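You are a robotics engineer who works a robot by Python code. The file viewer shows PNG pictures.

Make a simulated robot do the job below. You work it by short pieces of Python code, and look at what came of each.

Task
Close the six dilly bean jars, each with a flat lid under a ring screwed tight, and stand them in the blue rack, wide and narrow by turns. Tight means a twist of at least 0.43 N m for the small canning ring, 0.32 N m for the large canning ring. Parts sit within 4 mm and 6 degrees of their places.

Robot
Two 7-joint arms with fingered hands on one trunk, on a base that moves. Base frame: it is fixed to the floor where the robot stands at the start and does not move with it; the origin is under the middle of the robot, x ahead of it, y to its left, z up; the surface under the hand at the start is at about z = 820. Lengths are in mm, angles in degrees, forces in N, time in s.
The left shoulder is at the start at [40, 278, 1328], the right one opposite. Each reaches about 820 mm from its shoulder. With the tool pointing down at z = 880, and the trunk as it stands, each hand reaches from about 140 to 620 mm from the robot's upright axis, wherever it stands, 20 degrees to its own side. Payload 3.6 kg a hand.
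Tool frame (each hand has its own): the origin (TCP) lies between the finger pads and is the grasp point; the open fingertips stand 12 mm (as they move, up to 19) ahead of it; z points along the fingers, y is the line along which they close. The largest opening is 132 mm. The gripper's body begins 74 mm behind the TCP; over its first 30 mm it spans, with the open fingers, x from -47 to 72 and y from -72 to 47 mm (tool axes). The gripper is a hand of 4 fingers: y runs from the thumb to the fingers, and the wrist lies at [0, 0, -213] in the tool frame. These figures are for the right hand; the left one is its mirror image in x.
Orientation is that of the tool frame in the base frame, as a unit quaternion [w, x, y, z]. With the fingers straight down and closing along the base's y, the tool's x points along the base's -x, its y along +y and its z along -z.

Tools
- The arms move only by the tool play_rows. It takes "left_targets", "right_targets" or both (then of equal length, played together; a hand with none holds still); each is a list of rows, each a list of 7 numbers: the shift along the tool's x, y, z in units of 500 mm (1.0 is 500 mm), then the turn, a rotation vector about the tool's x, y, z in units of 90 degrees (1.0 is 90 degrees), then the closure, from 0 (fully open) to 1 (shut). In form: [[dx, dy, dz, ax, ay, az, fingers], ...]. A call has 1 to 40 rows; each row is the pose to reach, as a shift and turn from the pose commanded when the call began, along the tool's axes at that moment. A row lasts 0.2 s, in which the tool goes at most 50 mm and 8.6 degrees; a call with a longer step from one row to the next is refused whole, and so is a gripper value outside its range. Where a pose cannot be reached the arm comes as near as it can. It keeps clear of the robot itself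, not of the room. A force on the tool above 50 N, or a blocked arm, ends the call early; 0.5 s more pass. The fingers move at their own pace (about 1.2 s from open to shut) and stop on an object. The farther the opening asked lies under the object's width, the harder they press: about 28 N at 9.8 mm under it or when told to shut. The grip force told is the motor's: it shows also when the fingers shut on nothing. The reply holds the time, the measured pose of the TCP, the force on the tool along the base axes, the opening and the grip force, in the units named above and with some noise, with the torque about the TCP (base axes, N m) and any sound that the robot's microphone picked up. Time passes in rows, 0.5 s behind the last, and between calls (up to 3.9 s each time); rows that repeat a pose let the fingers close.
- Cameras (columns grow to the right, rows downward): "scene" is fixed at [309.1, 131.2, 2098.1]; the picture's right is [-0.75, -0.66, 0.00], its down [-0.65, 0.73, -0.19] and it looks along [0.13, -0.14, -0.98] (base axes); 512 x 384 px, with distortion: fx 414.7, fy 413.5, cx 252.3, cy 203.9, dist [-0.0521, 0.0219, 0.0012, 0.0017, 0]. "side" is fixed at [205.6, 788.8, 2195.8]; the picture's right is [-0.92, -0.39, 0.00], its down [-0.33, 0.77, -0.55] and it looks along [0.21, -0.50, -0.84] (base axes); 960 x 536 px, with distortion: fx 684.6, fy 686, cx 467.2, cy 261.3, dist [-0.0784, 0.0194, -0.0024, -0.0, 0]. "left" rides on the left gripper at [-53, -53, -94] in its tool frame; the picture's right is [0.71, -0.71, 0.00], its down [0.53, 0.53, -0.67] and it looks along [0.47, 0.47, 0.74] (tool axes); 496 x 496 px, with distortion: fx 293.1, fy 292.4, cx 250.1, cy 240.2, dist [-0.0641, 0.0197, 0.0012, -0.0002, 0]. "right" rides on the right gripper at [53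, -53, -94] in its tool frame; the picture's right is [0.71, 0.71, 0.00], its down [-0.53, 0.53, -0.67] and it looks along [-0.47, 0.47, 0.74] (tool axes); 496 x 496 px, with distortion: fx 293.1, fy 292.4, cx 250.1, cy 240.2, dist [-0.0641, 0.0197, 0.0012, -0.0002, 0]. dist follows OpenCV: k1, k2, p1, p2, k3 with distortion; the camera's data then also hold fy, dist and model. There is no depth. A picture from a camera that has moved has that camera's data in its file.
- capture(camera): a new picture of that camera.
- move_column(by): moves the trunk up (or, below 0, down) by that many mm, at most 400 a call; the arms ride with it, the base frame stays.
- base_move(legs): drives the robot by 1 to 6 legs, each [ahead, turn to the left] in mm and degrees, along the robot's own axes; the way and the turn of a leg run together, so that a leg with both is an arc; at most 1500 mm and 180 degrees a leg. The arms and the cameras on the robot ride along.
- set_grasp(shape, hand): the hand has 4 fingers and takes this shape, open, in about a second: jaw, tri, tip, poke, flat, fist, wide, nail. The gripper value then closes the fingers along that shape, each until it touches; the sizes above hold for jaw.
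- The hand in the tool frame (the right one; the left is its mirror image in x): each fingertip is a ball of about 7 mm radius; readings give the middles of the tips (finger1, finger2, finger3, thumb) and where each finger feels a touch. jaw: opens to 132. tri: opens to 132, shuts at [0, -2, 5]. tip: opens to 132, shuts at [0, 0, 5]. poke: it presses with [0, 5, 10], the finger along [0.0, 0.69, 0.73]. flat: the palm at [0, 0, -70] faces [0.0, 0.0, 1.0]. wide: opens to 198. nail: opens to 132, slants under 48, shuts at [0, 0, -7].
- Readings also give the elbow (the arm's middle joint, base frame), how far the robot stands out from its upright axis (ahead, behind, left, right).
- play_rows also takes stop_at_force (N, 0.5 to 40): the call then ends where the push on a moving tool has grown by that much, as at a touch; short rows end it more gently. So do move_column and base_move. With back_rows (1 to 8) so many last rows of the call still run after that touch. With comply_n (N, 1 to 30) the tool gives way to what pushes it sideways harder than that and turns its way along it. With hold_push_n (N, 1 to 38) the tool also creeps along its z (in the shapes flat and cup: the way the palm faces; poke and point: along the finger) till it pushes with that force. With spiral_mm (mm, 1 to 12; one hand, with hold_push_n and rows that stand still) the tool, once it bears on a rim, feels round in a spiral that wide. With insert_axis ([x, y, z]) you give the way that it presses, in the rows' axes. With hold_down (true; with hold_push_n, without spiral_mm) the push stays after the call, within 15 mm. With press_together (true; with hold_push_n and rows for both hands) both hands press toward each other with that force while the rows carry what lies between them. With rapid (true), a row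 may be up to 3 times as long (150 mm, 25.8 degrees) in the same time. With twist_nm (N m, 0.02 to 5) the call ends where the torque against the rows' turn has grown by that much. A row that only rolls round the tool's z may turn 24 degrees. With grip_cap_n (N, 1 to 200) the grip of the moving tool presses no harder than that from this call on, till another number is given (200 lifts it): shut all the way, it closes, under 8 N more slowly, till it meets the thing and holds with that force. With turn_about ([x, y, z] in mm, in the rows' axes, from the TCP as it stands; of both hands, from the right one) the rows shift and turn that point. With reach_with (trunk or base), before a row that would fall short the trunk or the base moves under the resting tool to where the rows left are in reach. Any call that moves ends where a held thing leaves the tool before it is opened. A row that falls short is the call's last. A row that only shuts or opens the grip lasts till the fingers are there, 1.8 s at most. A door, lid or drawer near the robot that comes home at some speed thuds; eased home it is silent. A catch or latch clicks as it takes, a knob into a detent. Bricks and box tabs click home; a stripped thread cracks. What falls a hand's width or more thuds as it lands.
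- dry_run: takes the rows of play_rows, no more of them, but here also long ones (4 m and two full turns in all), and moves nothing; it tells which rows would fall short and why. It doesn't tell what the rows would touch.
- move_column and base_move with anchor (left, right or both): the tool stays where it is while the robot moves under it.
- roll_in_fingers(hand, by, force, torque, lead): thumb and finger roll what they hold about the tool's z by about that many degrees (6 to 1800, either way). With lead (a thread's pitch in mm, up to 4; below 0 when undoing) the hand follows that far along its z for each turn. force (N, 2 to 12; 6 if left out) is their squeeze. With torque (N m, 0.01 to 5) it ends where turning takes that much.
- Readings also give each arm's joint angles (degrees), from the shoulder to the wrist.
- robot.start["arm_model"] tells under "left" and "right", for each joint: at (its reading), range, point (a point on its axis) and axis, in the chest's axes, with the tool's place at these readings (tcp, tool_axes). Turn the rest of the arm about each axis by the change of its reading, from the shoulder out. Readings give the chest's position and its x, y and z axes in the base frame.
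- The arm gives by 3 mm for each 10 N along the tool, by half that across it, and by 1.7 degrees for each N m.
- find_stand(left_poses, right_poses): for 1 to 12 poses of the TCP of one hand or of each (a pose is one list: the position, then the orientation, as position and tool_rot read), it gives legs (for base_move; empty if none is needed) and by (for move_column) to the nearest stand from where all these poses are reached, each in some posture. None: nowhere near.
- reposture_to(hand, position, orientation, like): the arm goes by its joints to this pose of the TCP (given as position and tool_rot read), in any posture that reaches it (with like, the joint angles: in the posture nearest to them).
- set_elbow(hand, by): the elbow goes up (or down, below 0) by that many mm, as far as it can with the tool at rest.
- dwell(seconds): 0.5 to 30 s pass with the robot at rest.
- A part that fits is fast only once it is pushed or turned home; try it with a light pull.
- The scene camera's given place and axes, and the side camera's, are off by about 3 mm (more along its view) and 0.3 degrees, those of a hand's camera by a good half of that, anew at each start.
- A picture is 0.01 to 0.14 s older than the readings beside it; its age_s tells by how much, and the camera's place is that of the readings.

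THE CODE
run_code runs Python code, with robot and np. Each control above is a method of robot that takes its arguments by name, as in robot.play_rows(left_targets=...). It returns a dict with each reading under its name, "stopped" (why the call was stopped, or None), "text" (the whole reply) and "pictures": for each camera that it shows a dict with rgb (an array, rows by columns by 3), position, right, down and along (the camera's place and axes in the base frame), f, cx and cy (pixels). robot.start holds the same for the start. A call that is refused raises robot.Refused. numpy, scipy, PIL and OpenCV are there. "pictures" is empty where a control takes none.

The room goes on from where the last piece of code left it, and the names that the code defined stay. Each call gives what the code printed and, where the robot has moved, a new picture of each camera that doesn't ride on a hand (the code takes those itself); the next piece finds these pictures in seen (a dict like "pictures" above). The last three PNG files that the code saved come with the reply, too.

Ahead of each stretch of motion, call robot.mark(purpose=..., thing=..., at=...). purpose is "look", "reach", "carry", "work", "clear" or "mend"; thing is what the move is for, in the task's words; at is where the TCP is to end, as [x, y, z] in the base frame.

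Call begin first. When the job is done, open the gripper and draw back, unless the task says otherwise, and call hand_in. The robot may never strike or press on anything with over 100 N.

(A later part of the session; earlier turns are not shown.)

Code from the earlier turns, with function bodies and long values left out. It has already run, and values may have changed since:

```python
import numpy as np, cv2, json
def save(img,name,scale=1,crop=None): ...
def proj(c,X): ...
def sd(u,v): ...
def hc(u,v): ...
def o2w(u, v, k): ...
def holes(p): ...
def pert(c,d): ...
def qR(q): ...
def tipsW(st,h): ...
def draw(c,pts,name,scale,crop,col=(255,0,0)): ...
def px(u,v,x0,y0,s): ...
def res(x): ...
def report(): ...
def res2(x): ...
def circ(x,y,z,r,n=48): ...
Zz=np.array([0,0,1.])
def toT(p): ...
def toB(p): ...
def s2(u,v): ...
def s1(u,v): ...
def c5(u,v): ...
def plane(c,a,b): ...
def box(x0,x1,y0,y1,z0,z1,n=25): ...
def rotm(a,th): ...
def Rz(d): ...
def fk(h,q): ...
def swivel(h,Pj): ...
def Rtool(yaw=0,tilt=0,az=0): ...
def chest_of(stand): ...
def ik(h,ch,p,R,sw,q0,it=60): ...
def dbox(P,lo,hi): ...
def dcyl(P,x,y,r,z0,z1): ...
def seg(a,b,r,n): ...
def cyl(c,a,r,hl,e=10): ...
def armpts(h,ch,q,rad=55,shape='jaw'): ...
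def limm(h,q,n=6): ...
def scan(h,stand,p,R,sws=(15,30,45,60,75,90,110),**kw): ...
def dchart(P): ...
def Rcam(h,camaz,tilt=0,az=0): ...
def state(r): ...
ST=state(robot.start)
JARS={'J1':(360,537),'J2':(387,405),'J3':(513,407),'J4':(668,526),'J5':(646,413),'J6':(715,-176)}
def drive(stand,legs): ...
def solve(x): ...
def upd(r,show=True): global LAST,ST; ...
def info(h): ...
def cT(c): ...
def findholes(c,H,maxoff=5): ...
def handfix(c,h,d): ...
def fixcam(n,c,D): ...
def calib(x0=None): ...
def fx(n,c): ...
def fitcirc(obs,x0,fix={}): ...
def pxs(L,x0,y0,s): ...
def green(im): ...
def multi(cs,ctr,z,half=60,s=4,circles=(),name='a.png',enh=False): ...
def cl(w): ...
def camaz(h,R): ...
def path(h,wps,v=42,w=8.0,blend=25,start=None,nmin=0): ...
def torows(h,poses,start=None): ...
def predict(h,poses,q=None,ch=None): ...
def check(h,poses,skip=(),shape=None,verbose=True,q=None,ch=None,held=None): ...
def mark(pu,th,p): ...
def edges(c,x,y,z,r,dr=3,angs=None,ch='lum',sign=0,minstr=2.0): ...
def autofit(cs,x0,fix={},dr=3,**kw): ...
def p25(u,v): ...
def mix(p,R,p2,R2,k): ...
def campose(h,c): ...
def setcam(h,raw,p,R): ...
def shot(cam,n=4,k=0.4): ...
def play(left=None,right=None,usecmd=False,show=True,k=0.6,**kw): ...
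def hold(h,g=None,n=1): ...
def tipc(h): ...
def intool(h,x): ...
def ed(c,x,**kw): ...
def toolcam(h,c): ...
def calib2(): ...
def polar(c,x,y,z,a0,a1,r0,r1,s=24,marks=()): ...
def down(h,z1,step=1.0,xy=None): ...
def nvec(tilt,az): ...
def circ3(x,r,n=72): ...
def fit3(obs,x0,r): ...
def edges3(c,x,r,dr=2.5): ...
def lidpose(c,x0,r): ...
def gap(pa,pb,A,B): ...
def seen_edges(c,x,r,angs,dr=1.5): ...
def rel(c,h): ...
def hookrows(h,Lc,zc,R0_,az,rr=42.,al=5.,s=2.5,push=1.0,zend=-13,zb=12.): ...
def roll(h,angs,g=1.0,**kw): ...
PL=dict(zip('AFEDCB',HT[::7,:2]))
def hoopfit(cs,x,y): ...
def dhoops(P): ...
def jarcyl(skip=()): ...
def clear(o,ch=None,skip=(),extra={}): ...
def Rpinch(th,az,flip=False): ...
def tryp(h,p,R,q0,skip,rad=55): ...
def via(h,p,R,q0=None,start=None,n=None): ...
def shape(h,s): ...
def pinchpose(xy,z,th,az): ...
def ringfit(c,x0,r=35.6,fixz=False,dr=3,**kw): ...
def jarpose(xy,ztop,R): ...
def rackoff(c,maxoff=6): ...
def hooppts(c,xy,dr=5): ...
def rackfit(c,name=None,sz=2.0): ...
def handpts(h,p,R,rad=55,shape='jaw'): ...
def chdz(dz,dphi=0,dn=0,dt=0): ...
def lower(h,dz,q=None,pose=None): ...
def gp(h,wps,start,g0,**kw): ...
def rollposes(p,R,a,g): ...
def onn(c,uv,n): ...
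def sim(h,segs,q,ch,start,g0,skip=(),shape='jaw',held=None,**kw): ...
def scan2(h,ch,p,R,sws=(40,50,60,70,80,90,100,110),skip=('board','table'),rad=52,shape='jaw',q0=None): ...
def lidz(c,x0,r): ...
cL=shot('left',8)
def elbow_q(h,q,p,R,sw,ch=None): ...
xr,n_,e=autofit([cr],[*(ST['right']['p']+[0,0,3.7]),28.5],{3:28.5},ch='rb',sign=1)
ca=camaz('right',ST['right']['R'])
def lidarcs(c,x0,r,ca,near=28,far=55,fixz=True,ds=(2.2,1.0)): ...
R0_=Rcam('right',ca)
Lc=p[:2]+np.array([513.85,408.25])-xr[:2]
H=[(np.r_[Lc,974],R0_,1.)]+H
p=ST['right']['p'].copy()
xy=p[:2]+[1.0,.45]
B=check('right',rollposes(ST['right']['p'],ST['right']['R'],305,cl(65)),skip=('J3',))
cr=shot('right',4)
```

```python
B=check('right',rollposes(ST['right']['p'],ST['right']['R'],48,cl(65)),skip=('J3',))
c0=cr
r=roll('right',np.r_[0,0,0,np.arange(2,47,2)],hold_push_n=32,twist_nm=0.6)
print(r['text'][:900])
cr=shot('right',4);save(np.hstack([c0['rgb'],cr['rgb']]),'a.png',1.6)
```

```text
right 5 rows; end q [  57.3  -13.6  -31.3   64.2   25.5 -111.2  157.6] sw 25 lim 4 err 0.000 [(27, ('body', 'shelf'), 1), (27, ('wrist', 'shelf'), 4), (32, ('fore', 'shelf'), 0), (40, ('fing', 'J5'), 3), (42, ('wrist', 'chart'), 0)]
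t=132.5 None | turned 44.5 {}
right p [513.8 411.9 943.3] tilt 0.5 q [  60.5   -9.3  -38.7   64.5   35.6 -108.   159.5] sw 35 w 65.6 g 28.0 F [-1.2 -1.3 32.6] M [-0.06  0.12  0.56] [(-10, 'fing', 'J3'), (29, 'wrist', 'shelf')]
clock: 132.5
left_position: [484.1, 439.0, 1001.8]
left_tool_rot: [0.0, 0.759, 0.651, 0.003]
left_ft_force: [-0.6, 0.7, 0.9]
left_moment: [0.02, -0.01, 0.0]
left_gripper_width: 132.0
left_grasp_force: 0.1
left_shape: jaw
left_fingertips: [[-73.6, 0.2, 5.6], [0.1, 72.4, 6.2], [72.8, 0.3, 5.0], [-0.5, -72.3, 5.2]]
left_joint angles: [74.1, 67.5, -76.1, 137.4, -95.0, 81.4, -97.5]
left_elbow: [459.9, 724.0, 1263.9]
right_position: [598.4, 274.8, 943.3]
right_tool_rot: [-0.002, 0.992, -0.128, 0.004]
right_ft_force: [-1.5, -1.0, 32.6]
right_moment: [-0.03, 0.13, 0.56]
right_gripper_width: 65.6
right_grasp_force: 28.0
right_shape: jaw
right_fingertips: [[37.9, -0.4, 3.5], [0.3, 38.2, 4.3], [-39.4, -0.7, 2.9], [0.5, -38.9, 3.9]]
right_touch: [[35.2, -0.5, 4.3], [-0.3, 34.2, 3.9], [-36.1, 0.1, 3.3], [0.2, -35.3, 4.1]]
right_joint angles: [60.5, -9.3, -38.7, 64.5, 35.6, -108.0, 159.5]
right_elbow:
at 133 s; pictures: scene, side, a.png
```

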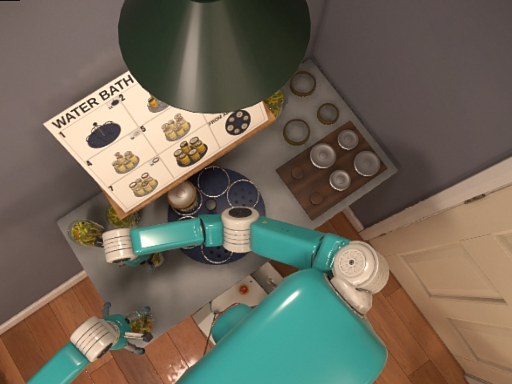

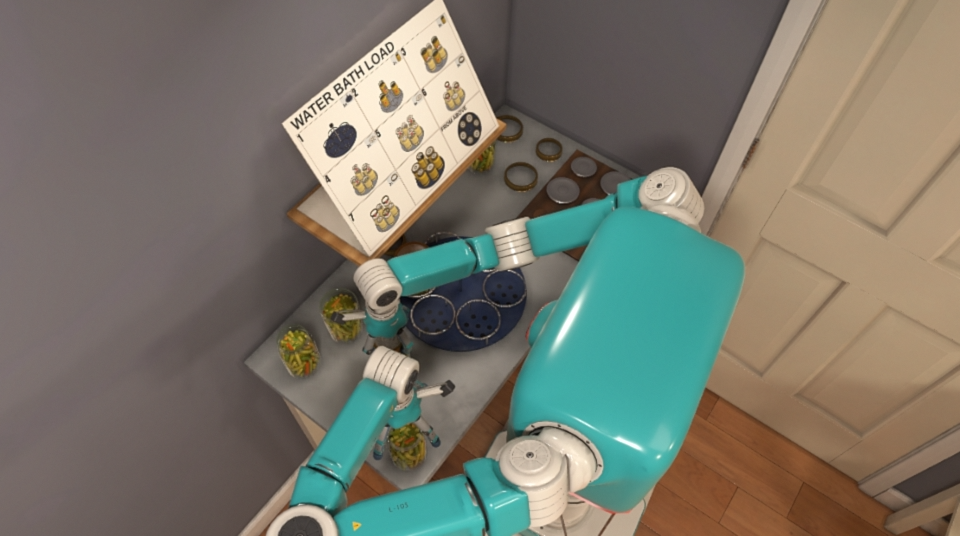

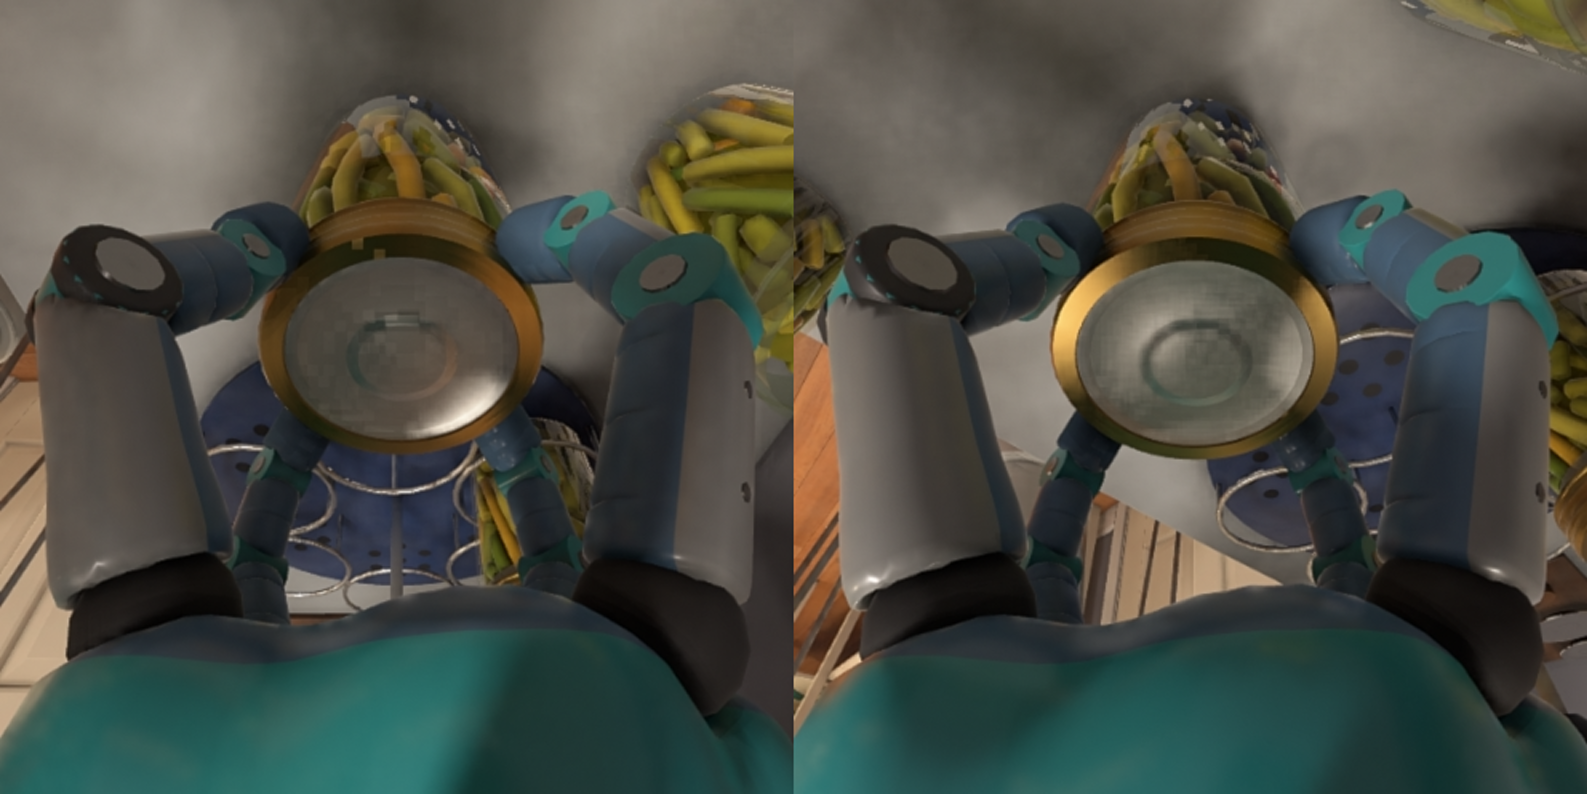

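```python
r=robot.capture(camera='right');print({k:r[k] for k in r if k.startswith('right_') and k not in('right_fingertips',)});print(r['text'][-600:])
c1=cr
im0=polar(c0,*c0['ST']['right']['p'][:2],915,camaz('right',c0['ST']['right']['R'])-60,camaz('right',c0['ST']['right']['R'])+60,30,50,s=12)
im1=polar(c1,*c1['ST']['right']['p'][:2],915,camaz('right',c1['ST']['right']['R'])-60,camaz('right',c1['ST']['right']['R'])+60,30,50,s=12)
def unroll(c,xy,r,a0,a1,z0,z1,s=5):
    A,Z=np.meshgrid(np.radians(np.arange(a0,a1,1/7)),np.arange(z1,z0,-1/s))
    uv=proj(c,np.stack([xy[0]+r*np.cos(A.ravel()),xy[1]+r*np.sin(A.ravel()),Z.ravel()],1)).astype(np.float32)
    im=cv2.remap(c['rgb'],uv[:,0].reshape(A.shape),uv[:,1].reshape(A.shape),cv2.INTER_CUBIC)
    im[::6,::70]=(255,0,0);return im
ims=[]
for c in(c0,c1):
    s=c['ST']['right'];a=camaz('right',s['R']);ims.append(unroll(c,s['p'][:2],33,a-60,a+60,850,925))
save(np.vstack(ims),'a.png')
```

```text
{}
taken
at 133 s; pictures: a.png
```

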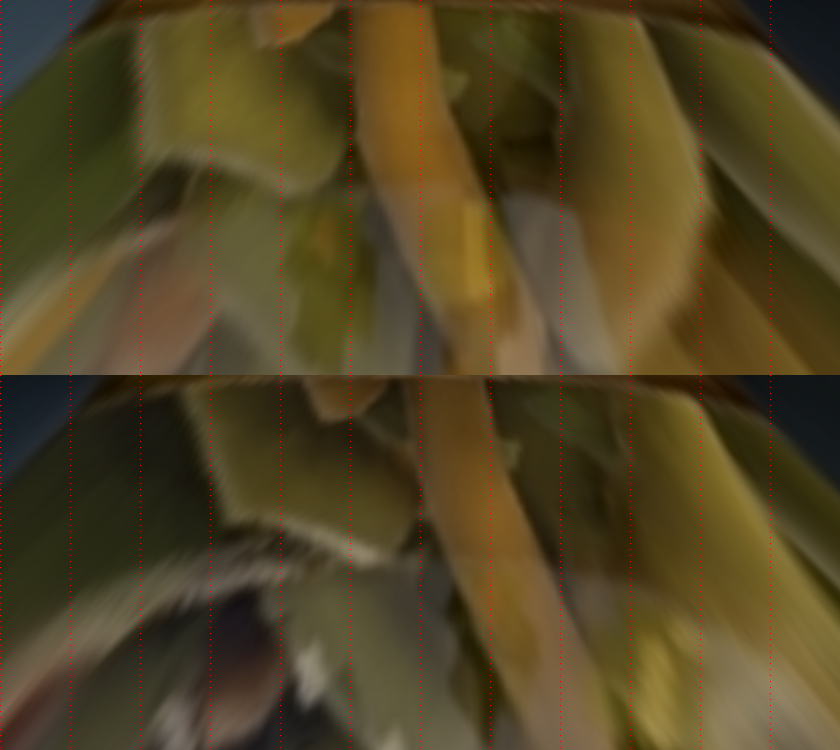

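```python
def pp(xy,z,th,az,flip=True): R=Rpinch(th,az,flip);return np.r_[xy,z]-5*R[:,2],R
s=ST['right'];xy=s['p'][:2].copy();JARS['J3']=tuple(xy)
print(camaz('right',Rpinch(0,0,True)),camaz('right',s['R']))
az0=60
p_,R_=pp(xy,940,8,az0)
U1=gp('right',[(p_,R_,cl(110))],(s['p'],s['R']),cl(90));Q1=check('right',U1,skip=('J3',))
p2,R2=pp(xy,937.5,43,az0)
U2,Q2=sim('right',[(p2,R2,cl(95))],Q1[-1][0],ST['ch'],(p_,R_),0.,shape='tip')
zc=937.5+54
def W(x,y,z,az,th=43): a,b=pp((x,y),z,th,az);return (a,b,1.)
car=[W(*xy,zc,az0),W(470,335,zc,65),W(425,245,zc,75),W(422,160,zc,80),W(455,90,zc,70),W(530,85,zc,48),W(*PL['B'],zc,37)]
U3=gp('right',car,(p2,R2),1.,blend=14,v=34)
U4=gp('right',[W(*PL['B'],945,37)],U3[-1][:2],1.,v=15)
U3_=[(a,b,cl(65)) for a,b,c in U3+U4]
Q3=check('right',U3_,skip=('J3',),q=Q2[-1][0],shape='tip',held=(39,-119,6))
print(np.array([np.r_[x,swivel('right',fk('right',x)[2])] for x,_ in Q3]).round()[::2])
```

```text
44.99999999999999 44.31985008900343
right 10 rows; end q [ 61.1  -0.2 -48.9  74.9  46.4 -99.  107.2] sw 47 lim 8 err 0.000 [(29, ('wrist', 'shelf'), 0), (30, ('body', 'shelf'), 0), (30, ('fing', 'J5'), 1), (34, ('fore', 'shelf'), 0), (44, ('wrist', 'chart'), 0)]
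right 6 rows; end q [ 40.5  12.7 -51.5 103.2  27.5 -71.  110.6] sw 42 lim 18 err 0.000 [(7, ('fing', 'J3'), 5), (27, ('fing', 'hoops'), 5), (30, ('fing', 'J5'), 0), (30, ('fore0', 'knob'), 2), (37, ('body', 'shelf'), 0)]
right 23 rows; end q [ 21.3  47.2 -29.8 121.3  37.9 -66.2 113.2] sw 57 lim 3 err 0.000 [(4, ('held', 'hoops'), 19), (7, ('body', 'shelf'), 17), (15, ('fing', 'knob'), 8), (18, ('cam', 'shelf'), 17), (22, ('held', 'J2'), 20)]
[[ 42.  13. -50. 105.  29. -73. 111.  42.]
 [ 42.  17. -47. 115.  33. -80. 112.  43.]
 [ 36.  26. -45. 128.  39. -80. 108.  46.]
 [ 29.  38. -40. 137.  49. -76. 101.  51.]
 [ 21.  52. -32. 141.  62. -68.  89.  61.]
 [ 11.  65. -22. 140.  74. -60.  79.  71.]
 [  6.  68. -16. 137.  72. -56.  84.  74.]
 [ 13.  61. -19. 133.  57. -63. 103.  67.]
 [ 23.  51. -26. 127.  45. -71. 114.  59.]
 [ 25.  49. -27. 125.  42. -72. 115.  58.]
 [ 23.  48. -29. 123.  39. -68. 114.  58.]
 [ 21.  47. -30. 121.  38. -66. 113.  57.]]
at 133 s; pictures: none, as the robot has not moved
```

```python
for th in(43,46):
  for az in(22,27,32,37):
    out=[]
    for z,w in((987.5,65),(945,90)):
        p_,R_=pp(PL['B'],z,th,az);q,ok=ik('right',ST['ch'],p_,R_,57,Q3[-1][0])
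        out.append([(round(a),b,c) for a,b,c in clear(armpts('right',ST['ch'],q,w/2+7,'tip'),ST['ch'],extra=jarcyl(('J3',)))[:3]])
    print(th,az,out)
ims=polar(cL,360.5,547.7,915,-310,50,30,48,s=20);save(ims,'a.png')
```

```text
43 22 [[(9, 'cam', 'shelf'), (15, 'body', 'shelf'), (23, 'fing', 'knob')], [(6, 'fing', 'J2'), (17, 'body', 'knob'), (18, 'fing', 'knob')]]
43 27 [[(12, 'cam', 'shelf'), (14, 'body', 'shelf'), (22, 'fing', 'knob')], [(9, 'fing', 'J2'), (18, 'fing', 'knob'), (22, 'fing', 'hoops')]]
43 32 [[(12, 'body', 'shelf'), (15, 'cam', 'shelf'), (21, 'fing', 'knob')], [(13, 'fing', 'J2'), (18, 'fing', 'knob'), (22, 'fing', 'hoops')]]
43 37 [[(11, 'body', 'shelf'), (18, 'cam', 'shelf'), (21, 'fing', 'knob')], [(17, 'fing', 'J2'), (20, 'fing', 'knob'), (21, 'fing', 'hoops')]]
46 22 [[(15, 'cam', 'shelf'), (20, 'body', 'shelf'), (21, 'fing', 'knob')], [(6, 'fing', 'J2'), (17, 'fing', 'knob'), (17, 'fing', 'hoops')]]
46 27 [[(18, 'cam', 'shelf'), (18, 'body', 'shelf'), (21, 'fing', 'knob')], [(9, 'fing', 'J2'), (17, 'fing', 'knob'), (17, 'fing', 'hoops')]]
46 32 [[(16, 'body', 'shelf'), (20, 'fing', 'knob'), (21, 'cam', 'shelf')], [(13, 'fing', 'J2'), (17, 'fing', 'hoops'), (18, 'fing', 'knob')]]
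46 37 [[(15, 'body', 'shelf'), (20, 'fing', 'knob'), (23, 'cam', 'shelf')], [(17, 'fing', 'J2'), (17, 'fing', 'hoops'), (20, 'fing', 'knob')]]
at 133 s; pictures: a.png
```

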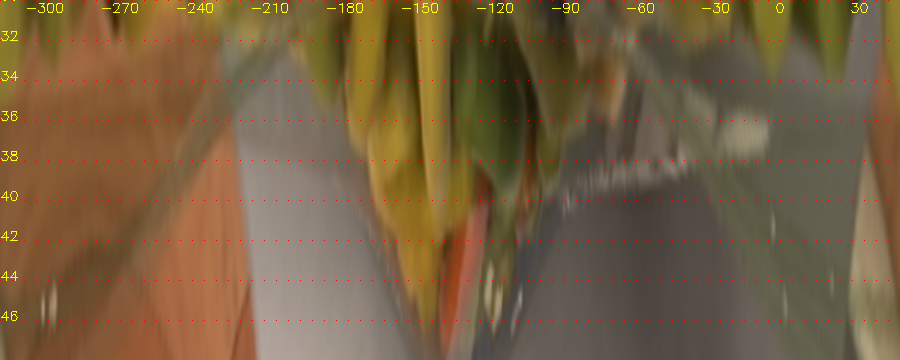

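```python
mark('clear','small canning ring',ST['right']['p'])
r=roll('right',np.array([-1,-1.5,-1.5,-1.5,-1.5,-1.5]),hold_push_n=1)
print(ST['right']['p'],LAST.get('right_mean force'))
```

```text
t=133.9 None | turned 0.2 {'left_mean force': [-0.12, -0.21, -0.19], 'right_mean force': [-0.28, 1.94, 2.19]}
right p [514.7 408.7 944.5] tilt 0.1 q [  60.3   -9.2  -38.3   65.2   35.6 -108.8  159.7] sw 34 w 65.5 g 27.9 F [0.2 1.7 2.1] M [-0.03  0.05  0.02] [(-10, 'fing', 'J3'), (27, 'wrist', 'shelf')]
[514.7 408.7 944.5] [-0.28, 1.94, 2.19]
at 134 s; pictures: scene, side
```

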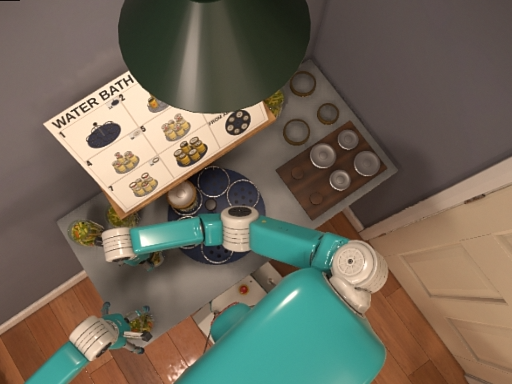

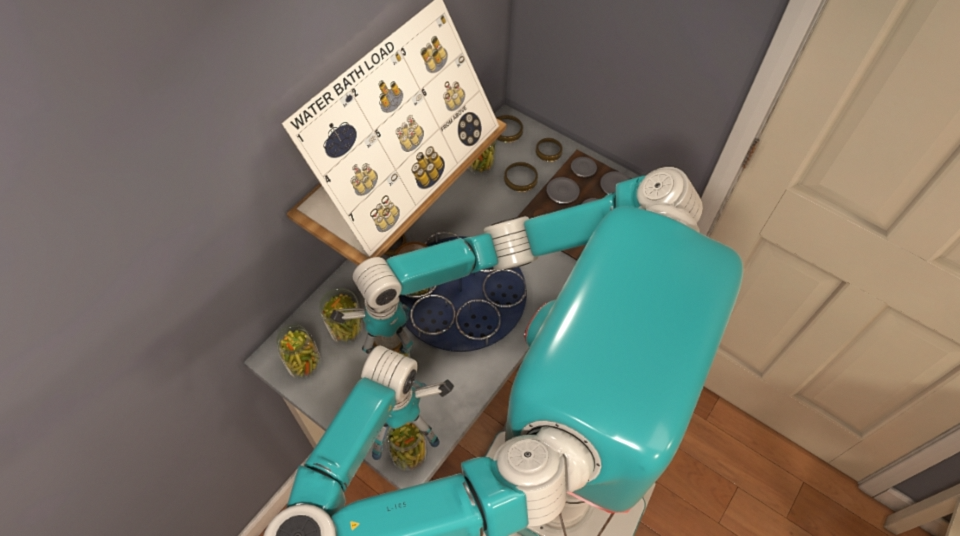

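```python
s=ST['right'];cr=shot('right',6)
xr,n_,e=autofit([cr],[*(s['p']+[0,0,3]),28.5],{3:28.5},ch='rb',sign=1);print(xr,n_,e)
xy=(s['p'][:2]+xr[:2])/2;JARS['J3']=tuple(xy);print(xy)
p_,R_=pp(xy,939,14,az0)
U1=[(s['p'],s['R'],cl(80))]+gp('right',[(p_,R_,cl(124))],(s['p'],s['R']),cl(92));Q1=check('right',U1,skip=('J3',));print(gap(None,None,[(ST['left']['q'],0)],Q1))
mark('reach','dilly bean jar',pp(xy,938,44,az0)[0])
play(right=U1)
shape('right','tip')
p2,R2=pp(xy,938,44,az0)
U2=path('right',[(p2,R2,cl(92))]);Q2=check('right',U2);print(gap(None,None,[(ST['left']['q'],0)],Q2))
```

```text
[514.5 410.  949.2  28.5] [60] 0.2
[514.4 409.7]
right 11 rows; end q [ 57.6   3.1 -49.9  82.6  44.3 -95.3 109.1] sw 47 lim 7 err 0.000 [(26, ('wrist', 'shelf'), 0), (27, ('body', 'shelf'), 0), (27, ('fing', 'J5'), 2), (31, ('fore', 'shelf'), 0), (37, ('fore0', 'knob'), 10)]
78
t=137.4   {"right joints allow a turn about the tool's z of": [70.0, -300.0]}
   off [ 1.3 -0.9  0.6] right p [514.5 408.1 944.2] tilt 14.1 q [ 57.6   3.2 -49.8  83.2  44.1 -95.6 109.2] sw 47 w 122.9 g 0.0 F [-0.1  0.4 -0.3] M [ 0.05 -0.04  0.01] [(19, 'fing', 'J3'), (32, 'fing', 'J5')]
t=138.3   {}
right p [514.8 408.  944.4] tilt 14.1 q [ 57.6   3.2 -49.8  83.1  44.1 -95.6 109.3] sw 47 w 130.9 g 0.1 F [-1.3 -0.1  0.5] M [-0.03  0.02  0.02] [(23, 'fing', 'J3'), (30, 'fing', 'J5')]
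[[ 92.1   0.3  -6.5]
 [  0.4  71.8   5.4]
 [-92.7   0.6  -7.1]
 [  0.5 -73.2   5.2]]
right 6 rows; end q [ 40.   13.5 -51.9 104.2  26.9 -69.9 111.2] sw 43 lim 22 err 0.000 [(6, ('fing', 'J3'), 5), (26, ('fing', 'hoops'), 5), (29, ('fing', 'J5'), 0), (29, ('fore0', 'knob'), 1), (39, ('fore', 'knob'), 2)]
82
at 138 s; pictures: scene, side
```

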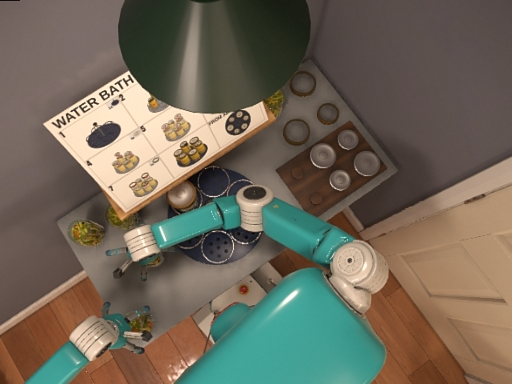

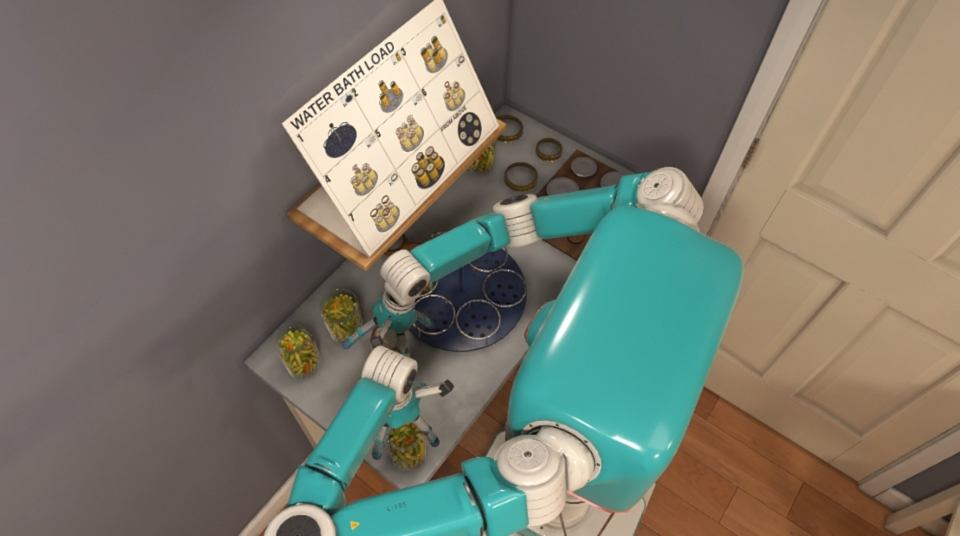

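```python
p2,R2=pp(xy,938.5,44,az0)
play(right=path('right',[(p2,R2,cl(92))]))
cr=shot('right',6)
xr,n_,e=autofit([cr],[*xy,947.5,28.5],{3:28.5},ch='rb',sign=1);print(xr,n_,e)
xo,n_,e=autofit([cr],[*xy,947.5,35],{2:947.5},ch='rb',sign=-1);print(xo,n_,e)
s=ST['right'];T=s['p']+s['tips']@s['R'].T;print(T,(T[1]+T[3])/2)
draw(cr,np.vstack([circ(*xr),circ(*xo)]),'a.png',2,(0,0,496,496))
```

```text
t=140.8   {"right joints allow a turn about the tool's z of": [70.0, -280.0]}
   off [ 1.2  1.9 -1.6] right p [513.4 407.8 941.1] tilt 44.0 q [ 39.6  12.9 -51.3 104.2  26.9 -70.4 110.6] sw 42 w 90.8 g 0.0 F [-0.2 -0.5  0. ] M [-0.02  0.01  0.01] [(4, 'fing', 'J3'), (27, 'fing', 'hoops')]
[513.3 409.8 949.6  28.5] [60] 0.2
[514.2 409.9 947.5  35.1] [55] 0.3
[[ 543.8  461.3 1012. ]
 [ 559.7  385.1  936.6]
 [ 475.7  345.1  880.7]
 [ 468.9  436.6  937.2]] [514.3 410.9 936.9]
at 141 s; pictures: scene, side, a.png
```

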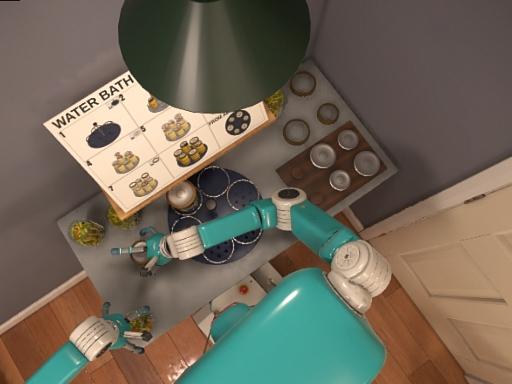

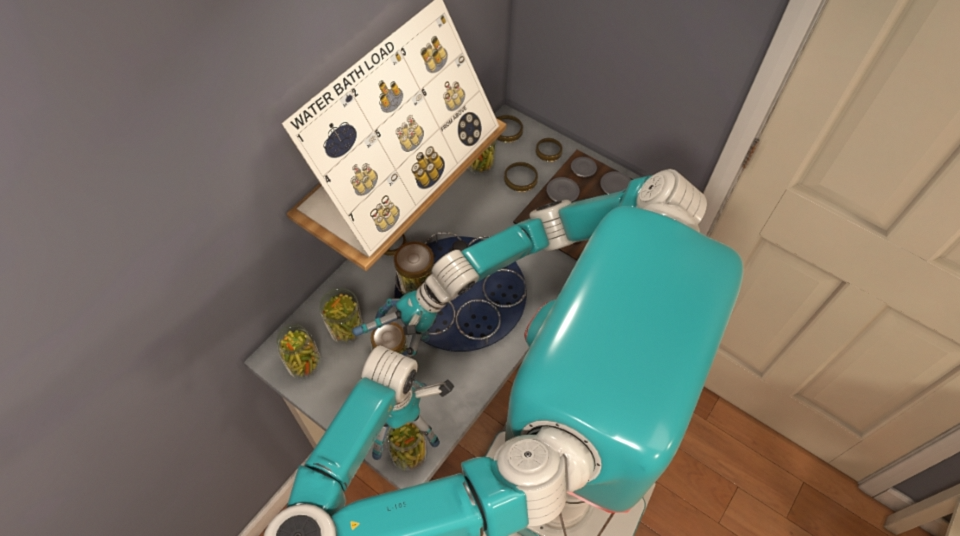

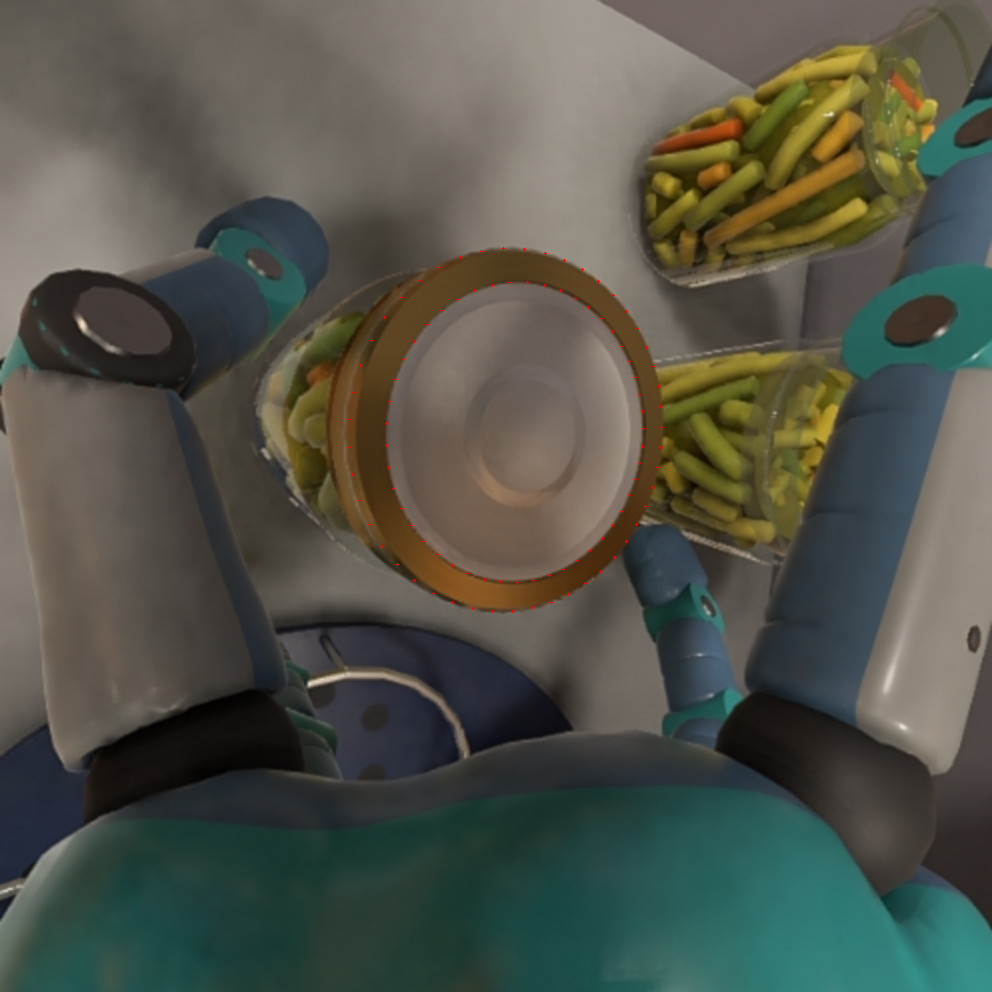

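```python
s=ST['right'];d=np.array([513.7,409.8,939.5])-(T[1]+T[3])/2;pg=s['p']+d;print(d)
play(right=[(pg,R2,cl(80)),(pg,R2,1.),(pg,R2,1.)],grip_cap_n=200)
s=ST['right'];print(s['tips'],LAST.get('right_touch'))
cr=shot('right',6)
xr,n_,e=autofit([cr],[*xy,948.5,28.5],{3:28.5},ch='rb',sign=1);print(xr,n_,e)
draw(cr,np.vstack([circ(*xr)]),'a.png',2,(0,0,496,496))
```

```text
[-0.6 -1.1  2.6]
t=143.1   {'left_mean force': [-0.25, -0.19, 0.21], 'right_mean force': [1.57, -0.77, 0.22], 'right_touch': [None, [0.1, 33.3, 5.3], None, [0.5, -37.4, 4.0]], "right joints allow a turn about the tool's z of": [70.0, -280.0]}
   off [ 1.6 -0.3 -0.7] right p [512.9 406.4 943.1] tilt 43.9 q [ 39.8  12.9 -51.3 104.7  26.6 -71.1 110.7] sw 42 w 64.3 g 27.6 F [ 2.5 -0.6  0.1] M [-0.02 -0.03 -0.01] [(-9, 'fing', 'J3'), (37, 'fing', 'hoops')]
[[ 85.2  -0.4  -1.6]
 [ -0.3  36.2   4.8]
 [-83.8  -0.3  -0.6]
 [  0.4 -40.5   5.9]] [None, [0.1, 33.3, 5.3], None, [0.5, -37.4, 4.0]]
[511.1 410.2 950.3  28.5] [60] 0.2
at 143 s; pictures: scene, side, a.png
```

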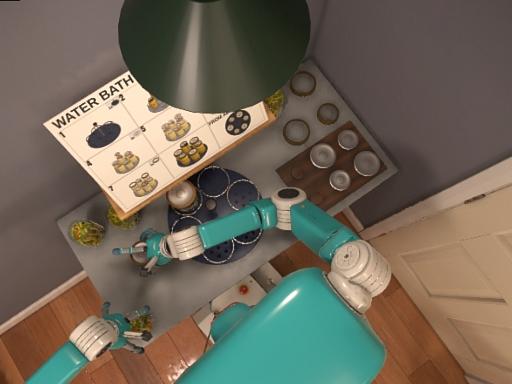

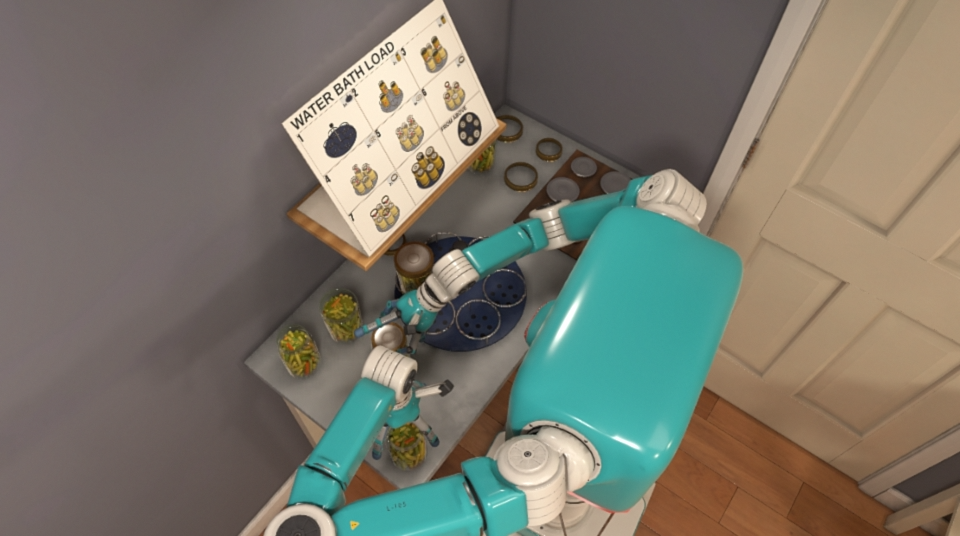

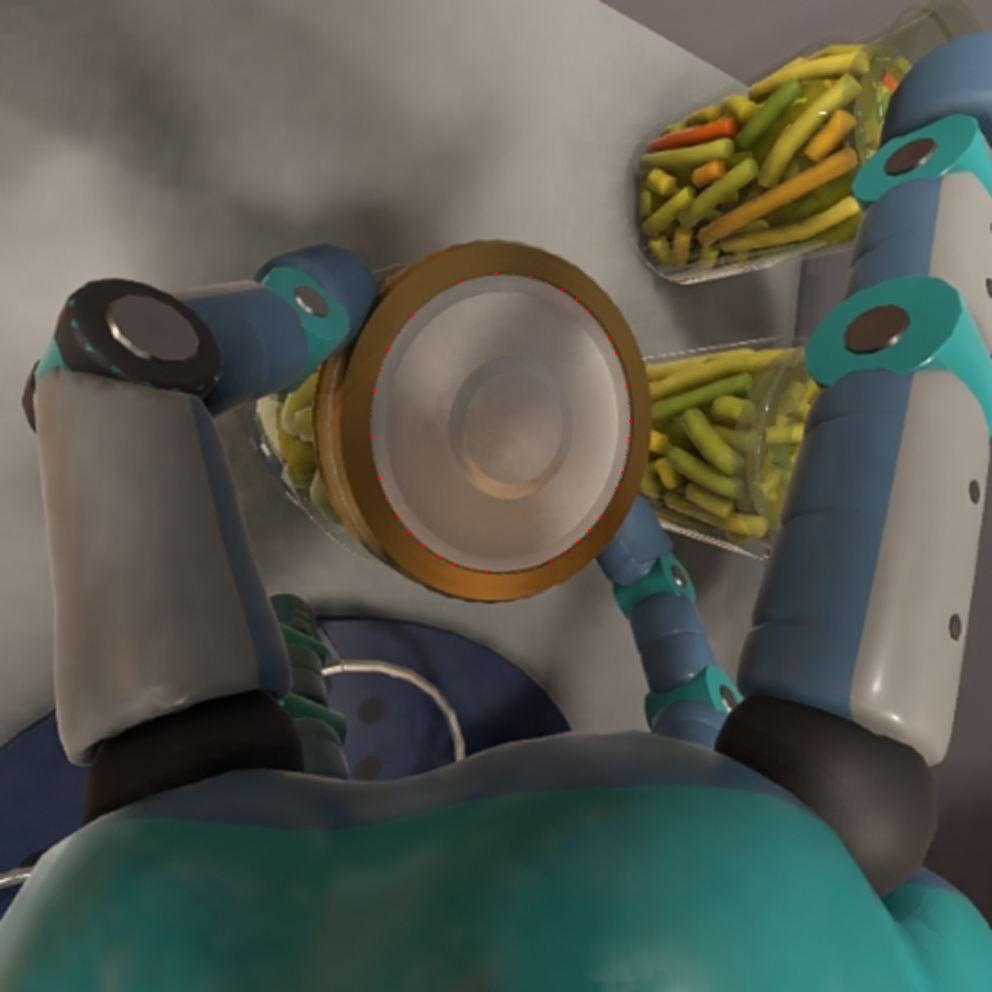

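```python
s=ST['right'];o_=s['R'].T@(np.r_[xr[:2],939.5]-s['p']);print(o_)
def W(x,y,z,az,th=44): R=Rpinch(th,az,True);return (np.array([x,y,z])-R@o_,R,1.)
zc=939.5+52.5
car=[W(*xr[:2],zc,az0),W(468,335,zc,65),W(424,245,zc,75),W(421,160,zc,80),W(455,90,zc,68),W(530,84,zc,46),W(PL['B'][0]-2,PL['B'][1]-1,zc-1,35)]
U3=path('right',car,blend=11,v=30)
Q3=check('right',[(a,b,cl(65)) for a,b,c in U3],skip=('J3',),shape='tip',held=(40,-121,6))
print(np.array([a for a,b,c in U3])[:5])
```

```text
[-0.8 -3.1  4.2]
right 20 rows; end q [ 24.   48.7 -26.3 126.3  40.  -72.5 117.3] sw 57 lim 3 err 0.000 [(9, ('body', 'shelf'), 19), (9, ('held', 'hoops'), 18), (11, ('fing', 'knob'), 9), (18, ('cam', 'shelf'), 19), (23, ('held', 'J2'), 19)]
[[512.6 406.6 956.4]
 [512.2 405.9 983. ]
 [500.9 386.  995.5]
 [486.3 360.5 995.5]
 [472.  334.9 995.5]]
at 143 s; pictures: none, as the robot has not moved
```

```python
car=[W(*xr[:2],zc,az0),W(462,335,zc,68),W(414,245,zc,85),W(412,155,zc,88),W(452,84,zc,72),W(530,82,zc,48),W(PL['B'][0]-4,PL['B'][1]-1.5,zc-.5,35)]
U3=path('right',[(s['p']+[0,0,14],s['R'],1.)],v=7)[:-1]
U3+=gp('right',car,U3[-1][:2],1.,blend=11,v=30)
Q3=check('right',[(a,b,cl(65)) for a,b,c in U3],skip=('J3',),shape='tip',held=(40,-121,6))
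print(np.array([a for a,b,c in U3])[:7])
mark('carry','dilly bean jar',W(*PL['B'],947,35)[0])
play(right=U3)
s=ST['right'];print(s['tips'],LAST.get('right_touch'))
cr=shot('right',8)
xr,n_,e=autofit([cr],[*(s['p']+s['R']@o_+[0,0,10]),28.5],{3:28.5},ch='rb',sign=1);print(xr,n_,e)
d=rackfit(cr,'a.png')
```

```text
right 23 rows; end q [ 24.1  49.4 -26.8 126.8  40.1 -72.2 118.1] sw 58 lim 5 err 0.000 [(9, ('held', 'hoops'), 21), (10, ('body', 'shelf'), 22), (17, ('fing', 'knob'), 12), (20, ('cam', 'shelf'), 22), (24, ('held', 'J2'), 22)]
[[512.6 406.6 945.6]
 [512.6 406.6 950.6]
 [512.6 406.6 954.9]
 [512.6 406.6 968.4]
 [508.7 400.5 993.1]
 [492.6 375.8 995.5]
 [476.5 350.8 995.5]]
t=148.3   {'right_touch': [None, [-0.3, 32.2, 4.4], None, [0.0, -38.2, 4.2]], "right joints allow a turn about the tool's z of": [110.0, -360.0]}
   off [-1.6 -1.6 -1.3] right p [587.3 122.6 994.2] tilt 44.1 q [ 23.5  49.2 -26.2 127.4  39.9 -72.6 117.9] sw 57 w 64.1 g 27.8 F [ 0.2  0.6 -6.7] M [-0.04  0.01 -0.01] [(11, 'body', 'shelf'), (21, 'fing', 'knob')]
[[ 85.    0.9   0.2]
 [ -0.5  34.9   4.5]
 [-74.6  -0.1   4.4]
 [  0.3 -41.5   5.6]] [None, [-0.3, 32.2, 4.4], None, [0.0, -38.2, 4.2]]
[ 586.9  126.7 1000.    28.5] [60] 0.2
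rack seen off by [ 1.7 -1.6 -0.4] holes 0 hoops {'A': 13, 'F': 4, 'C': 9} med 0.21
at 148 s; pictures: scene, side, a.png
```

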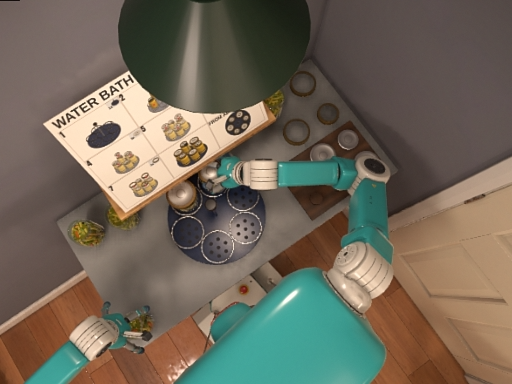

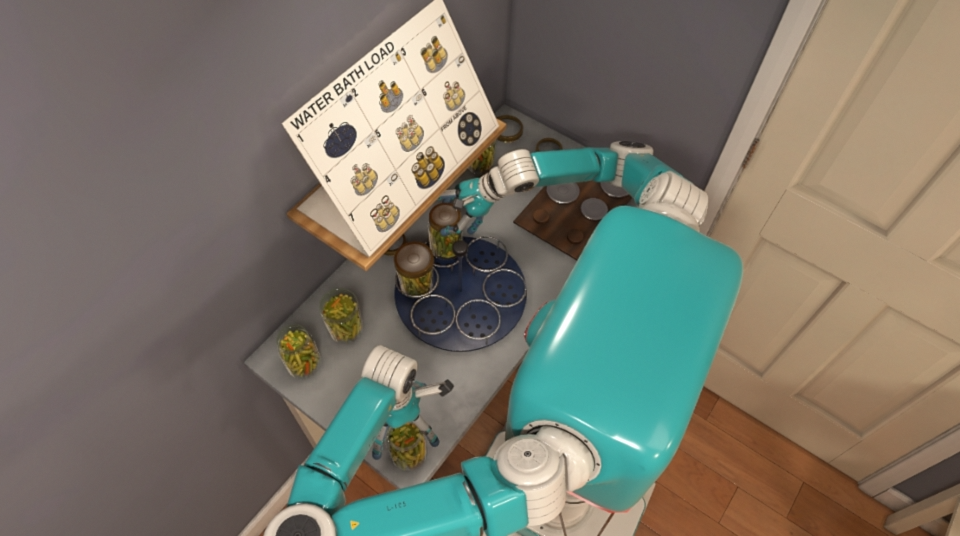

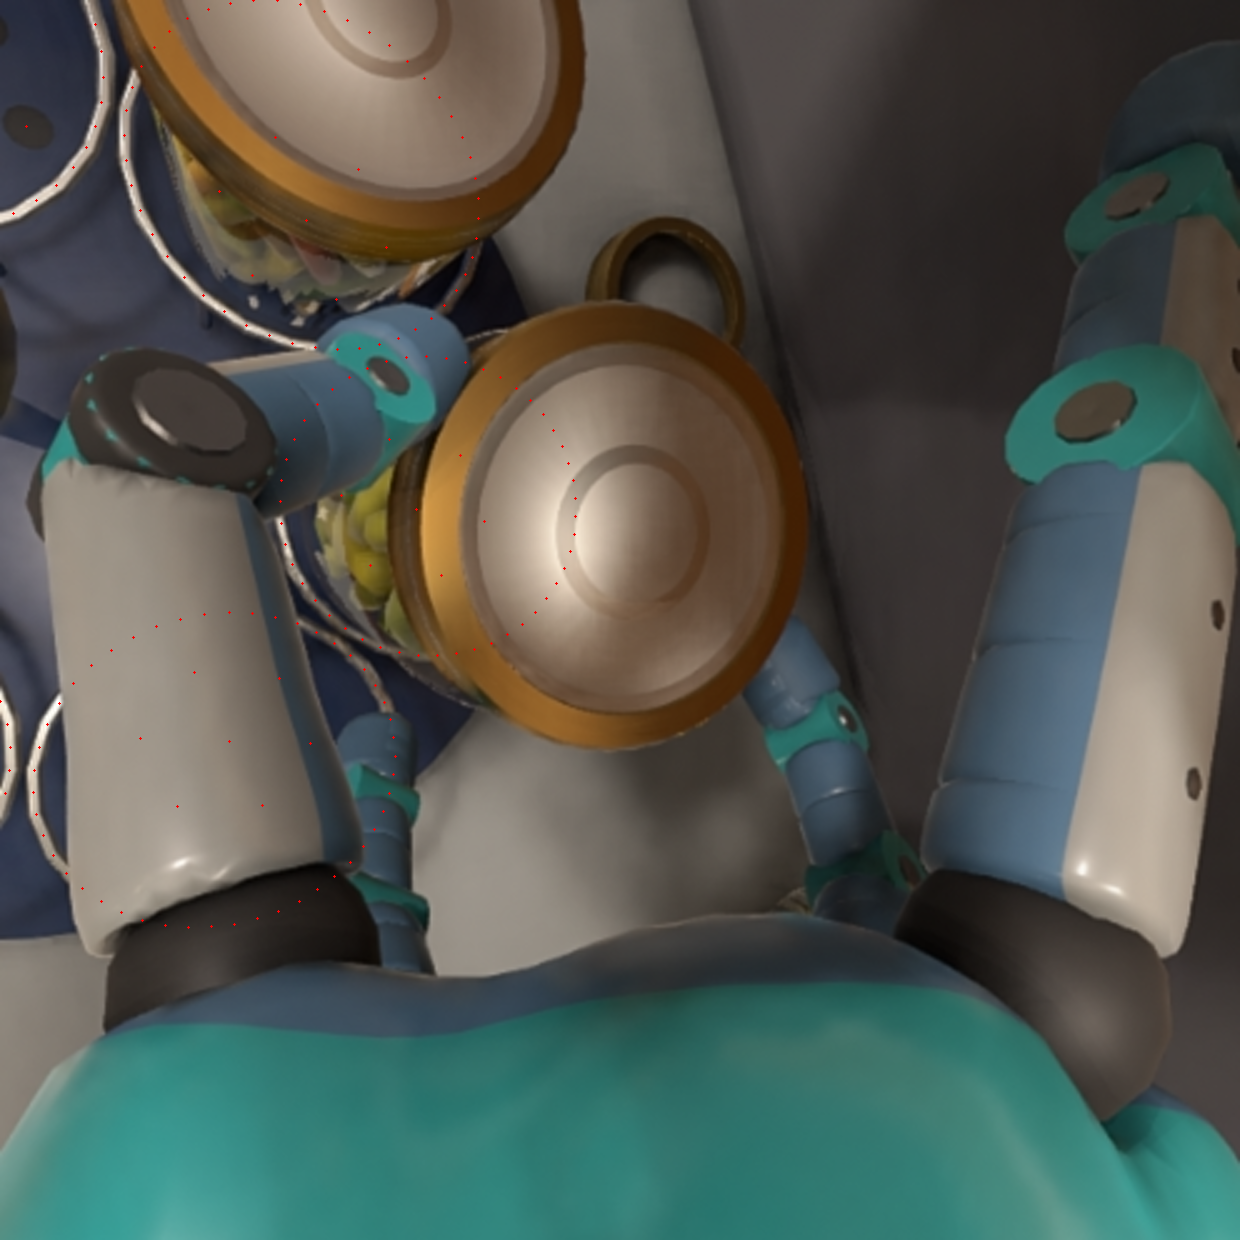

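```python
E=edges(cr,*xr,dr=1.8,ch='rb',sign=1);f,rms=fit3([(cr,E)],np.r_[xr[:3],.5,0],28.5);print(f,rms)
N=nvec(*f[3:5]);bot=f[:3]-127*N;print('bottom',bot)
xa,n_,e=autofit([cr],[592+1.7,229.7-1.6,951,35.6],{3:35.6},ch='rb',sign=1,angs=np.arange(180,361,6));print('A',xa,n_,e)
cS=shot('side',6)
draw(cS,np.vstack([circ(xr[0]-1.7,xr[1]+1.6,1000,35),circ(xr[0]-1.7,xr[1]+1.6,875,38),circ(*PL['B'],863,47.7)]),'a.png',8,(400,190,500,290))
```

```text
[587.1 126.6 999.3  -1.5 -20.4] 0.33083159671152423
bottom [590.1 125.5 872.3]
A [592.3 226.3 954.3  35.6] [29] 0.0
at 148 s; pictures: a.png
```

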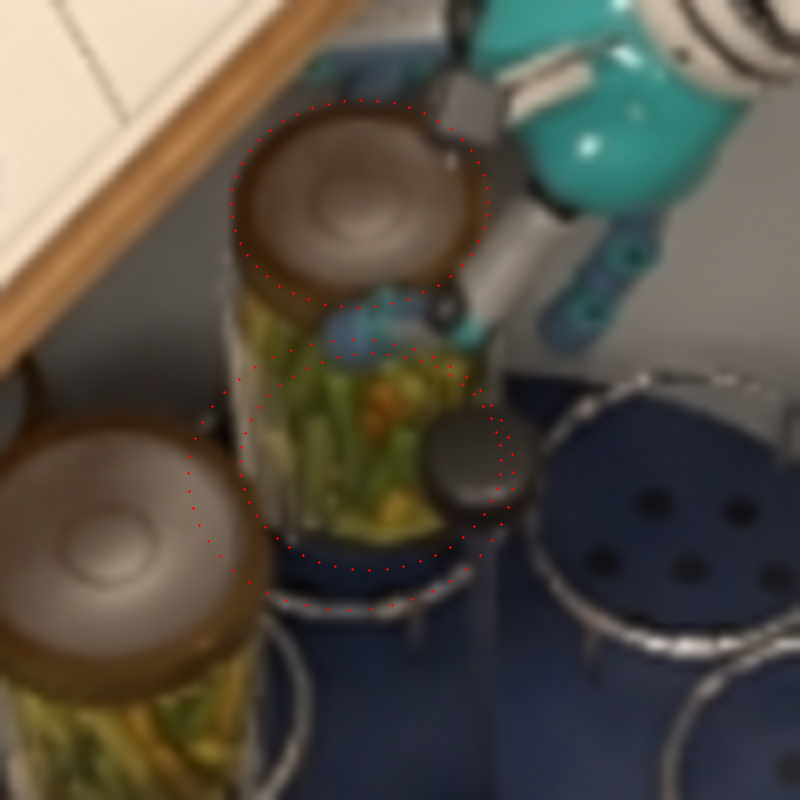

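```python
s=ST['right'];ax=np.cross(N,Zz);M=rotm(ax/np.linalg.norm(ax),np.radians(1.0));R3=M@s['R']
top=np.array([593.6,127.5]);dxy=top-f[:2]
p=s['p'];pa=f[:3]+M@(p-f[:3])
U4=path('right',[(pa+[*(dxy*.6),-3],R3,1.),(pa+[*dxy,-12],R3,1.),(pa+[*dxy,-37],R3,1.)],v=9,blend=3)
check('right',[(a,b,cl(65)) for a,b,c in U4],skip=('J3',),shape='tip')
play(right=U4,stop_at_force=6)
cr=shot('right',8);s=ST['right']
xr,n_,e=autofit([cr],[*top,962,28.5],{3:28.5},ch='rb',sign=1);print(xr,n_,e)
E=edges(cr,*xr,dr=1.8,ch='rb',sign=1);f,rms=fit3([(cr,E)],np.r_[xr[:3],.5,0],28.5);print(f,rms,f[:3]-127*nvec(*f[3:5]))
d=rackfit(cr,'a.png')
```

```text
right 6 rows; end q [ 21.1  47.3 -28.6 122.4  37.5 -67.4 115.4] sw 57 lim 18 err 0.000 [(13, ('body', 'shelf'), 0), (15, ('cam', 'shelf'), 1), (23, ('fing', 'knob'), 0), (24, ('fing', 'J2'), 5), (30, ('fing', 'hoops'), 5)]
t=151.2   {'right_touch': [None, [0.1, 31.8, 4.6], None, [-0.1, -38.4, 3.8]], "right joints allow a turn about the tool's z of": [110.0, -360.0]}
   off [ 0.5  0.7 -0.5] right p [593.5 123.9 956.3] tilt 43.5 q [ 21.   47.2 -28.2 122.8  37.5 -67.9 115.4] sw 57 w 64.1 g 28.0 F [ 0.4 -0.5 -6.6] M [-0.02  0.    0.03] [(26, 'fing', 'J2'), (26, 'fing', 'knob')]
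[593.4 127.6 962.5  28.5] [60] 0.2
[593.4 127.7 962.9   1.1  22.9] 0.3701934676119287 [591.2 126.8 835.9]
rack seen off by [ 0.9 -0.9 -1.2] holes 0 hoops {'A': 19, 'C': 5, 'B': 4} med 0.18
at 151 s; pictures: scene, side, a.png
```

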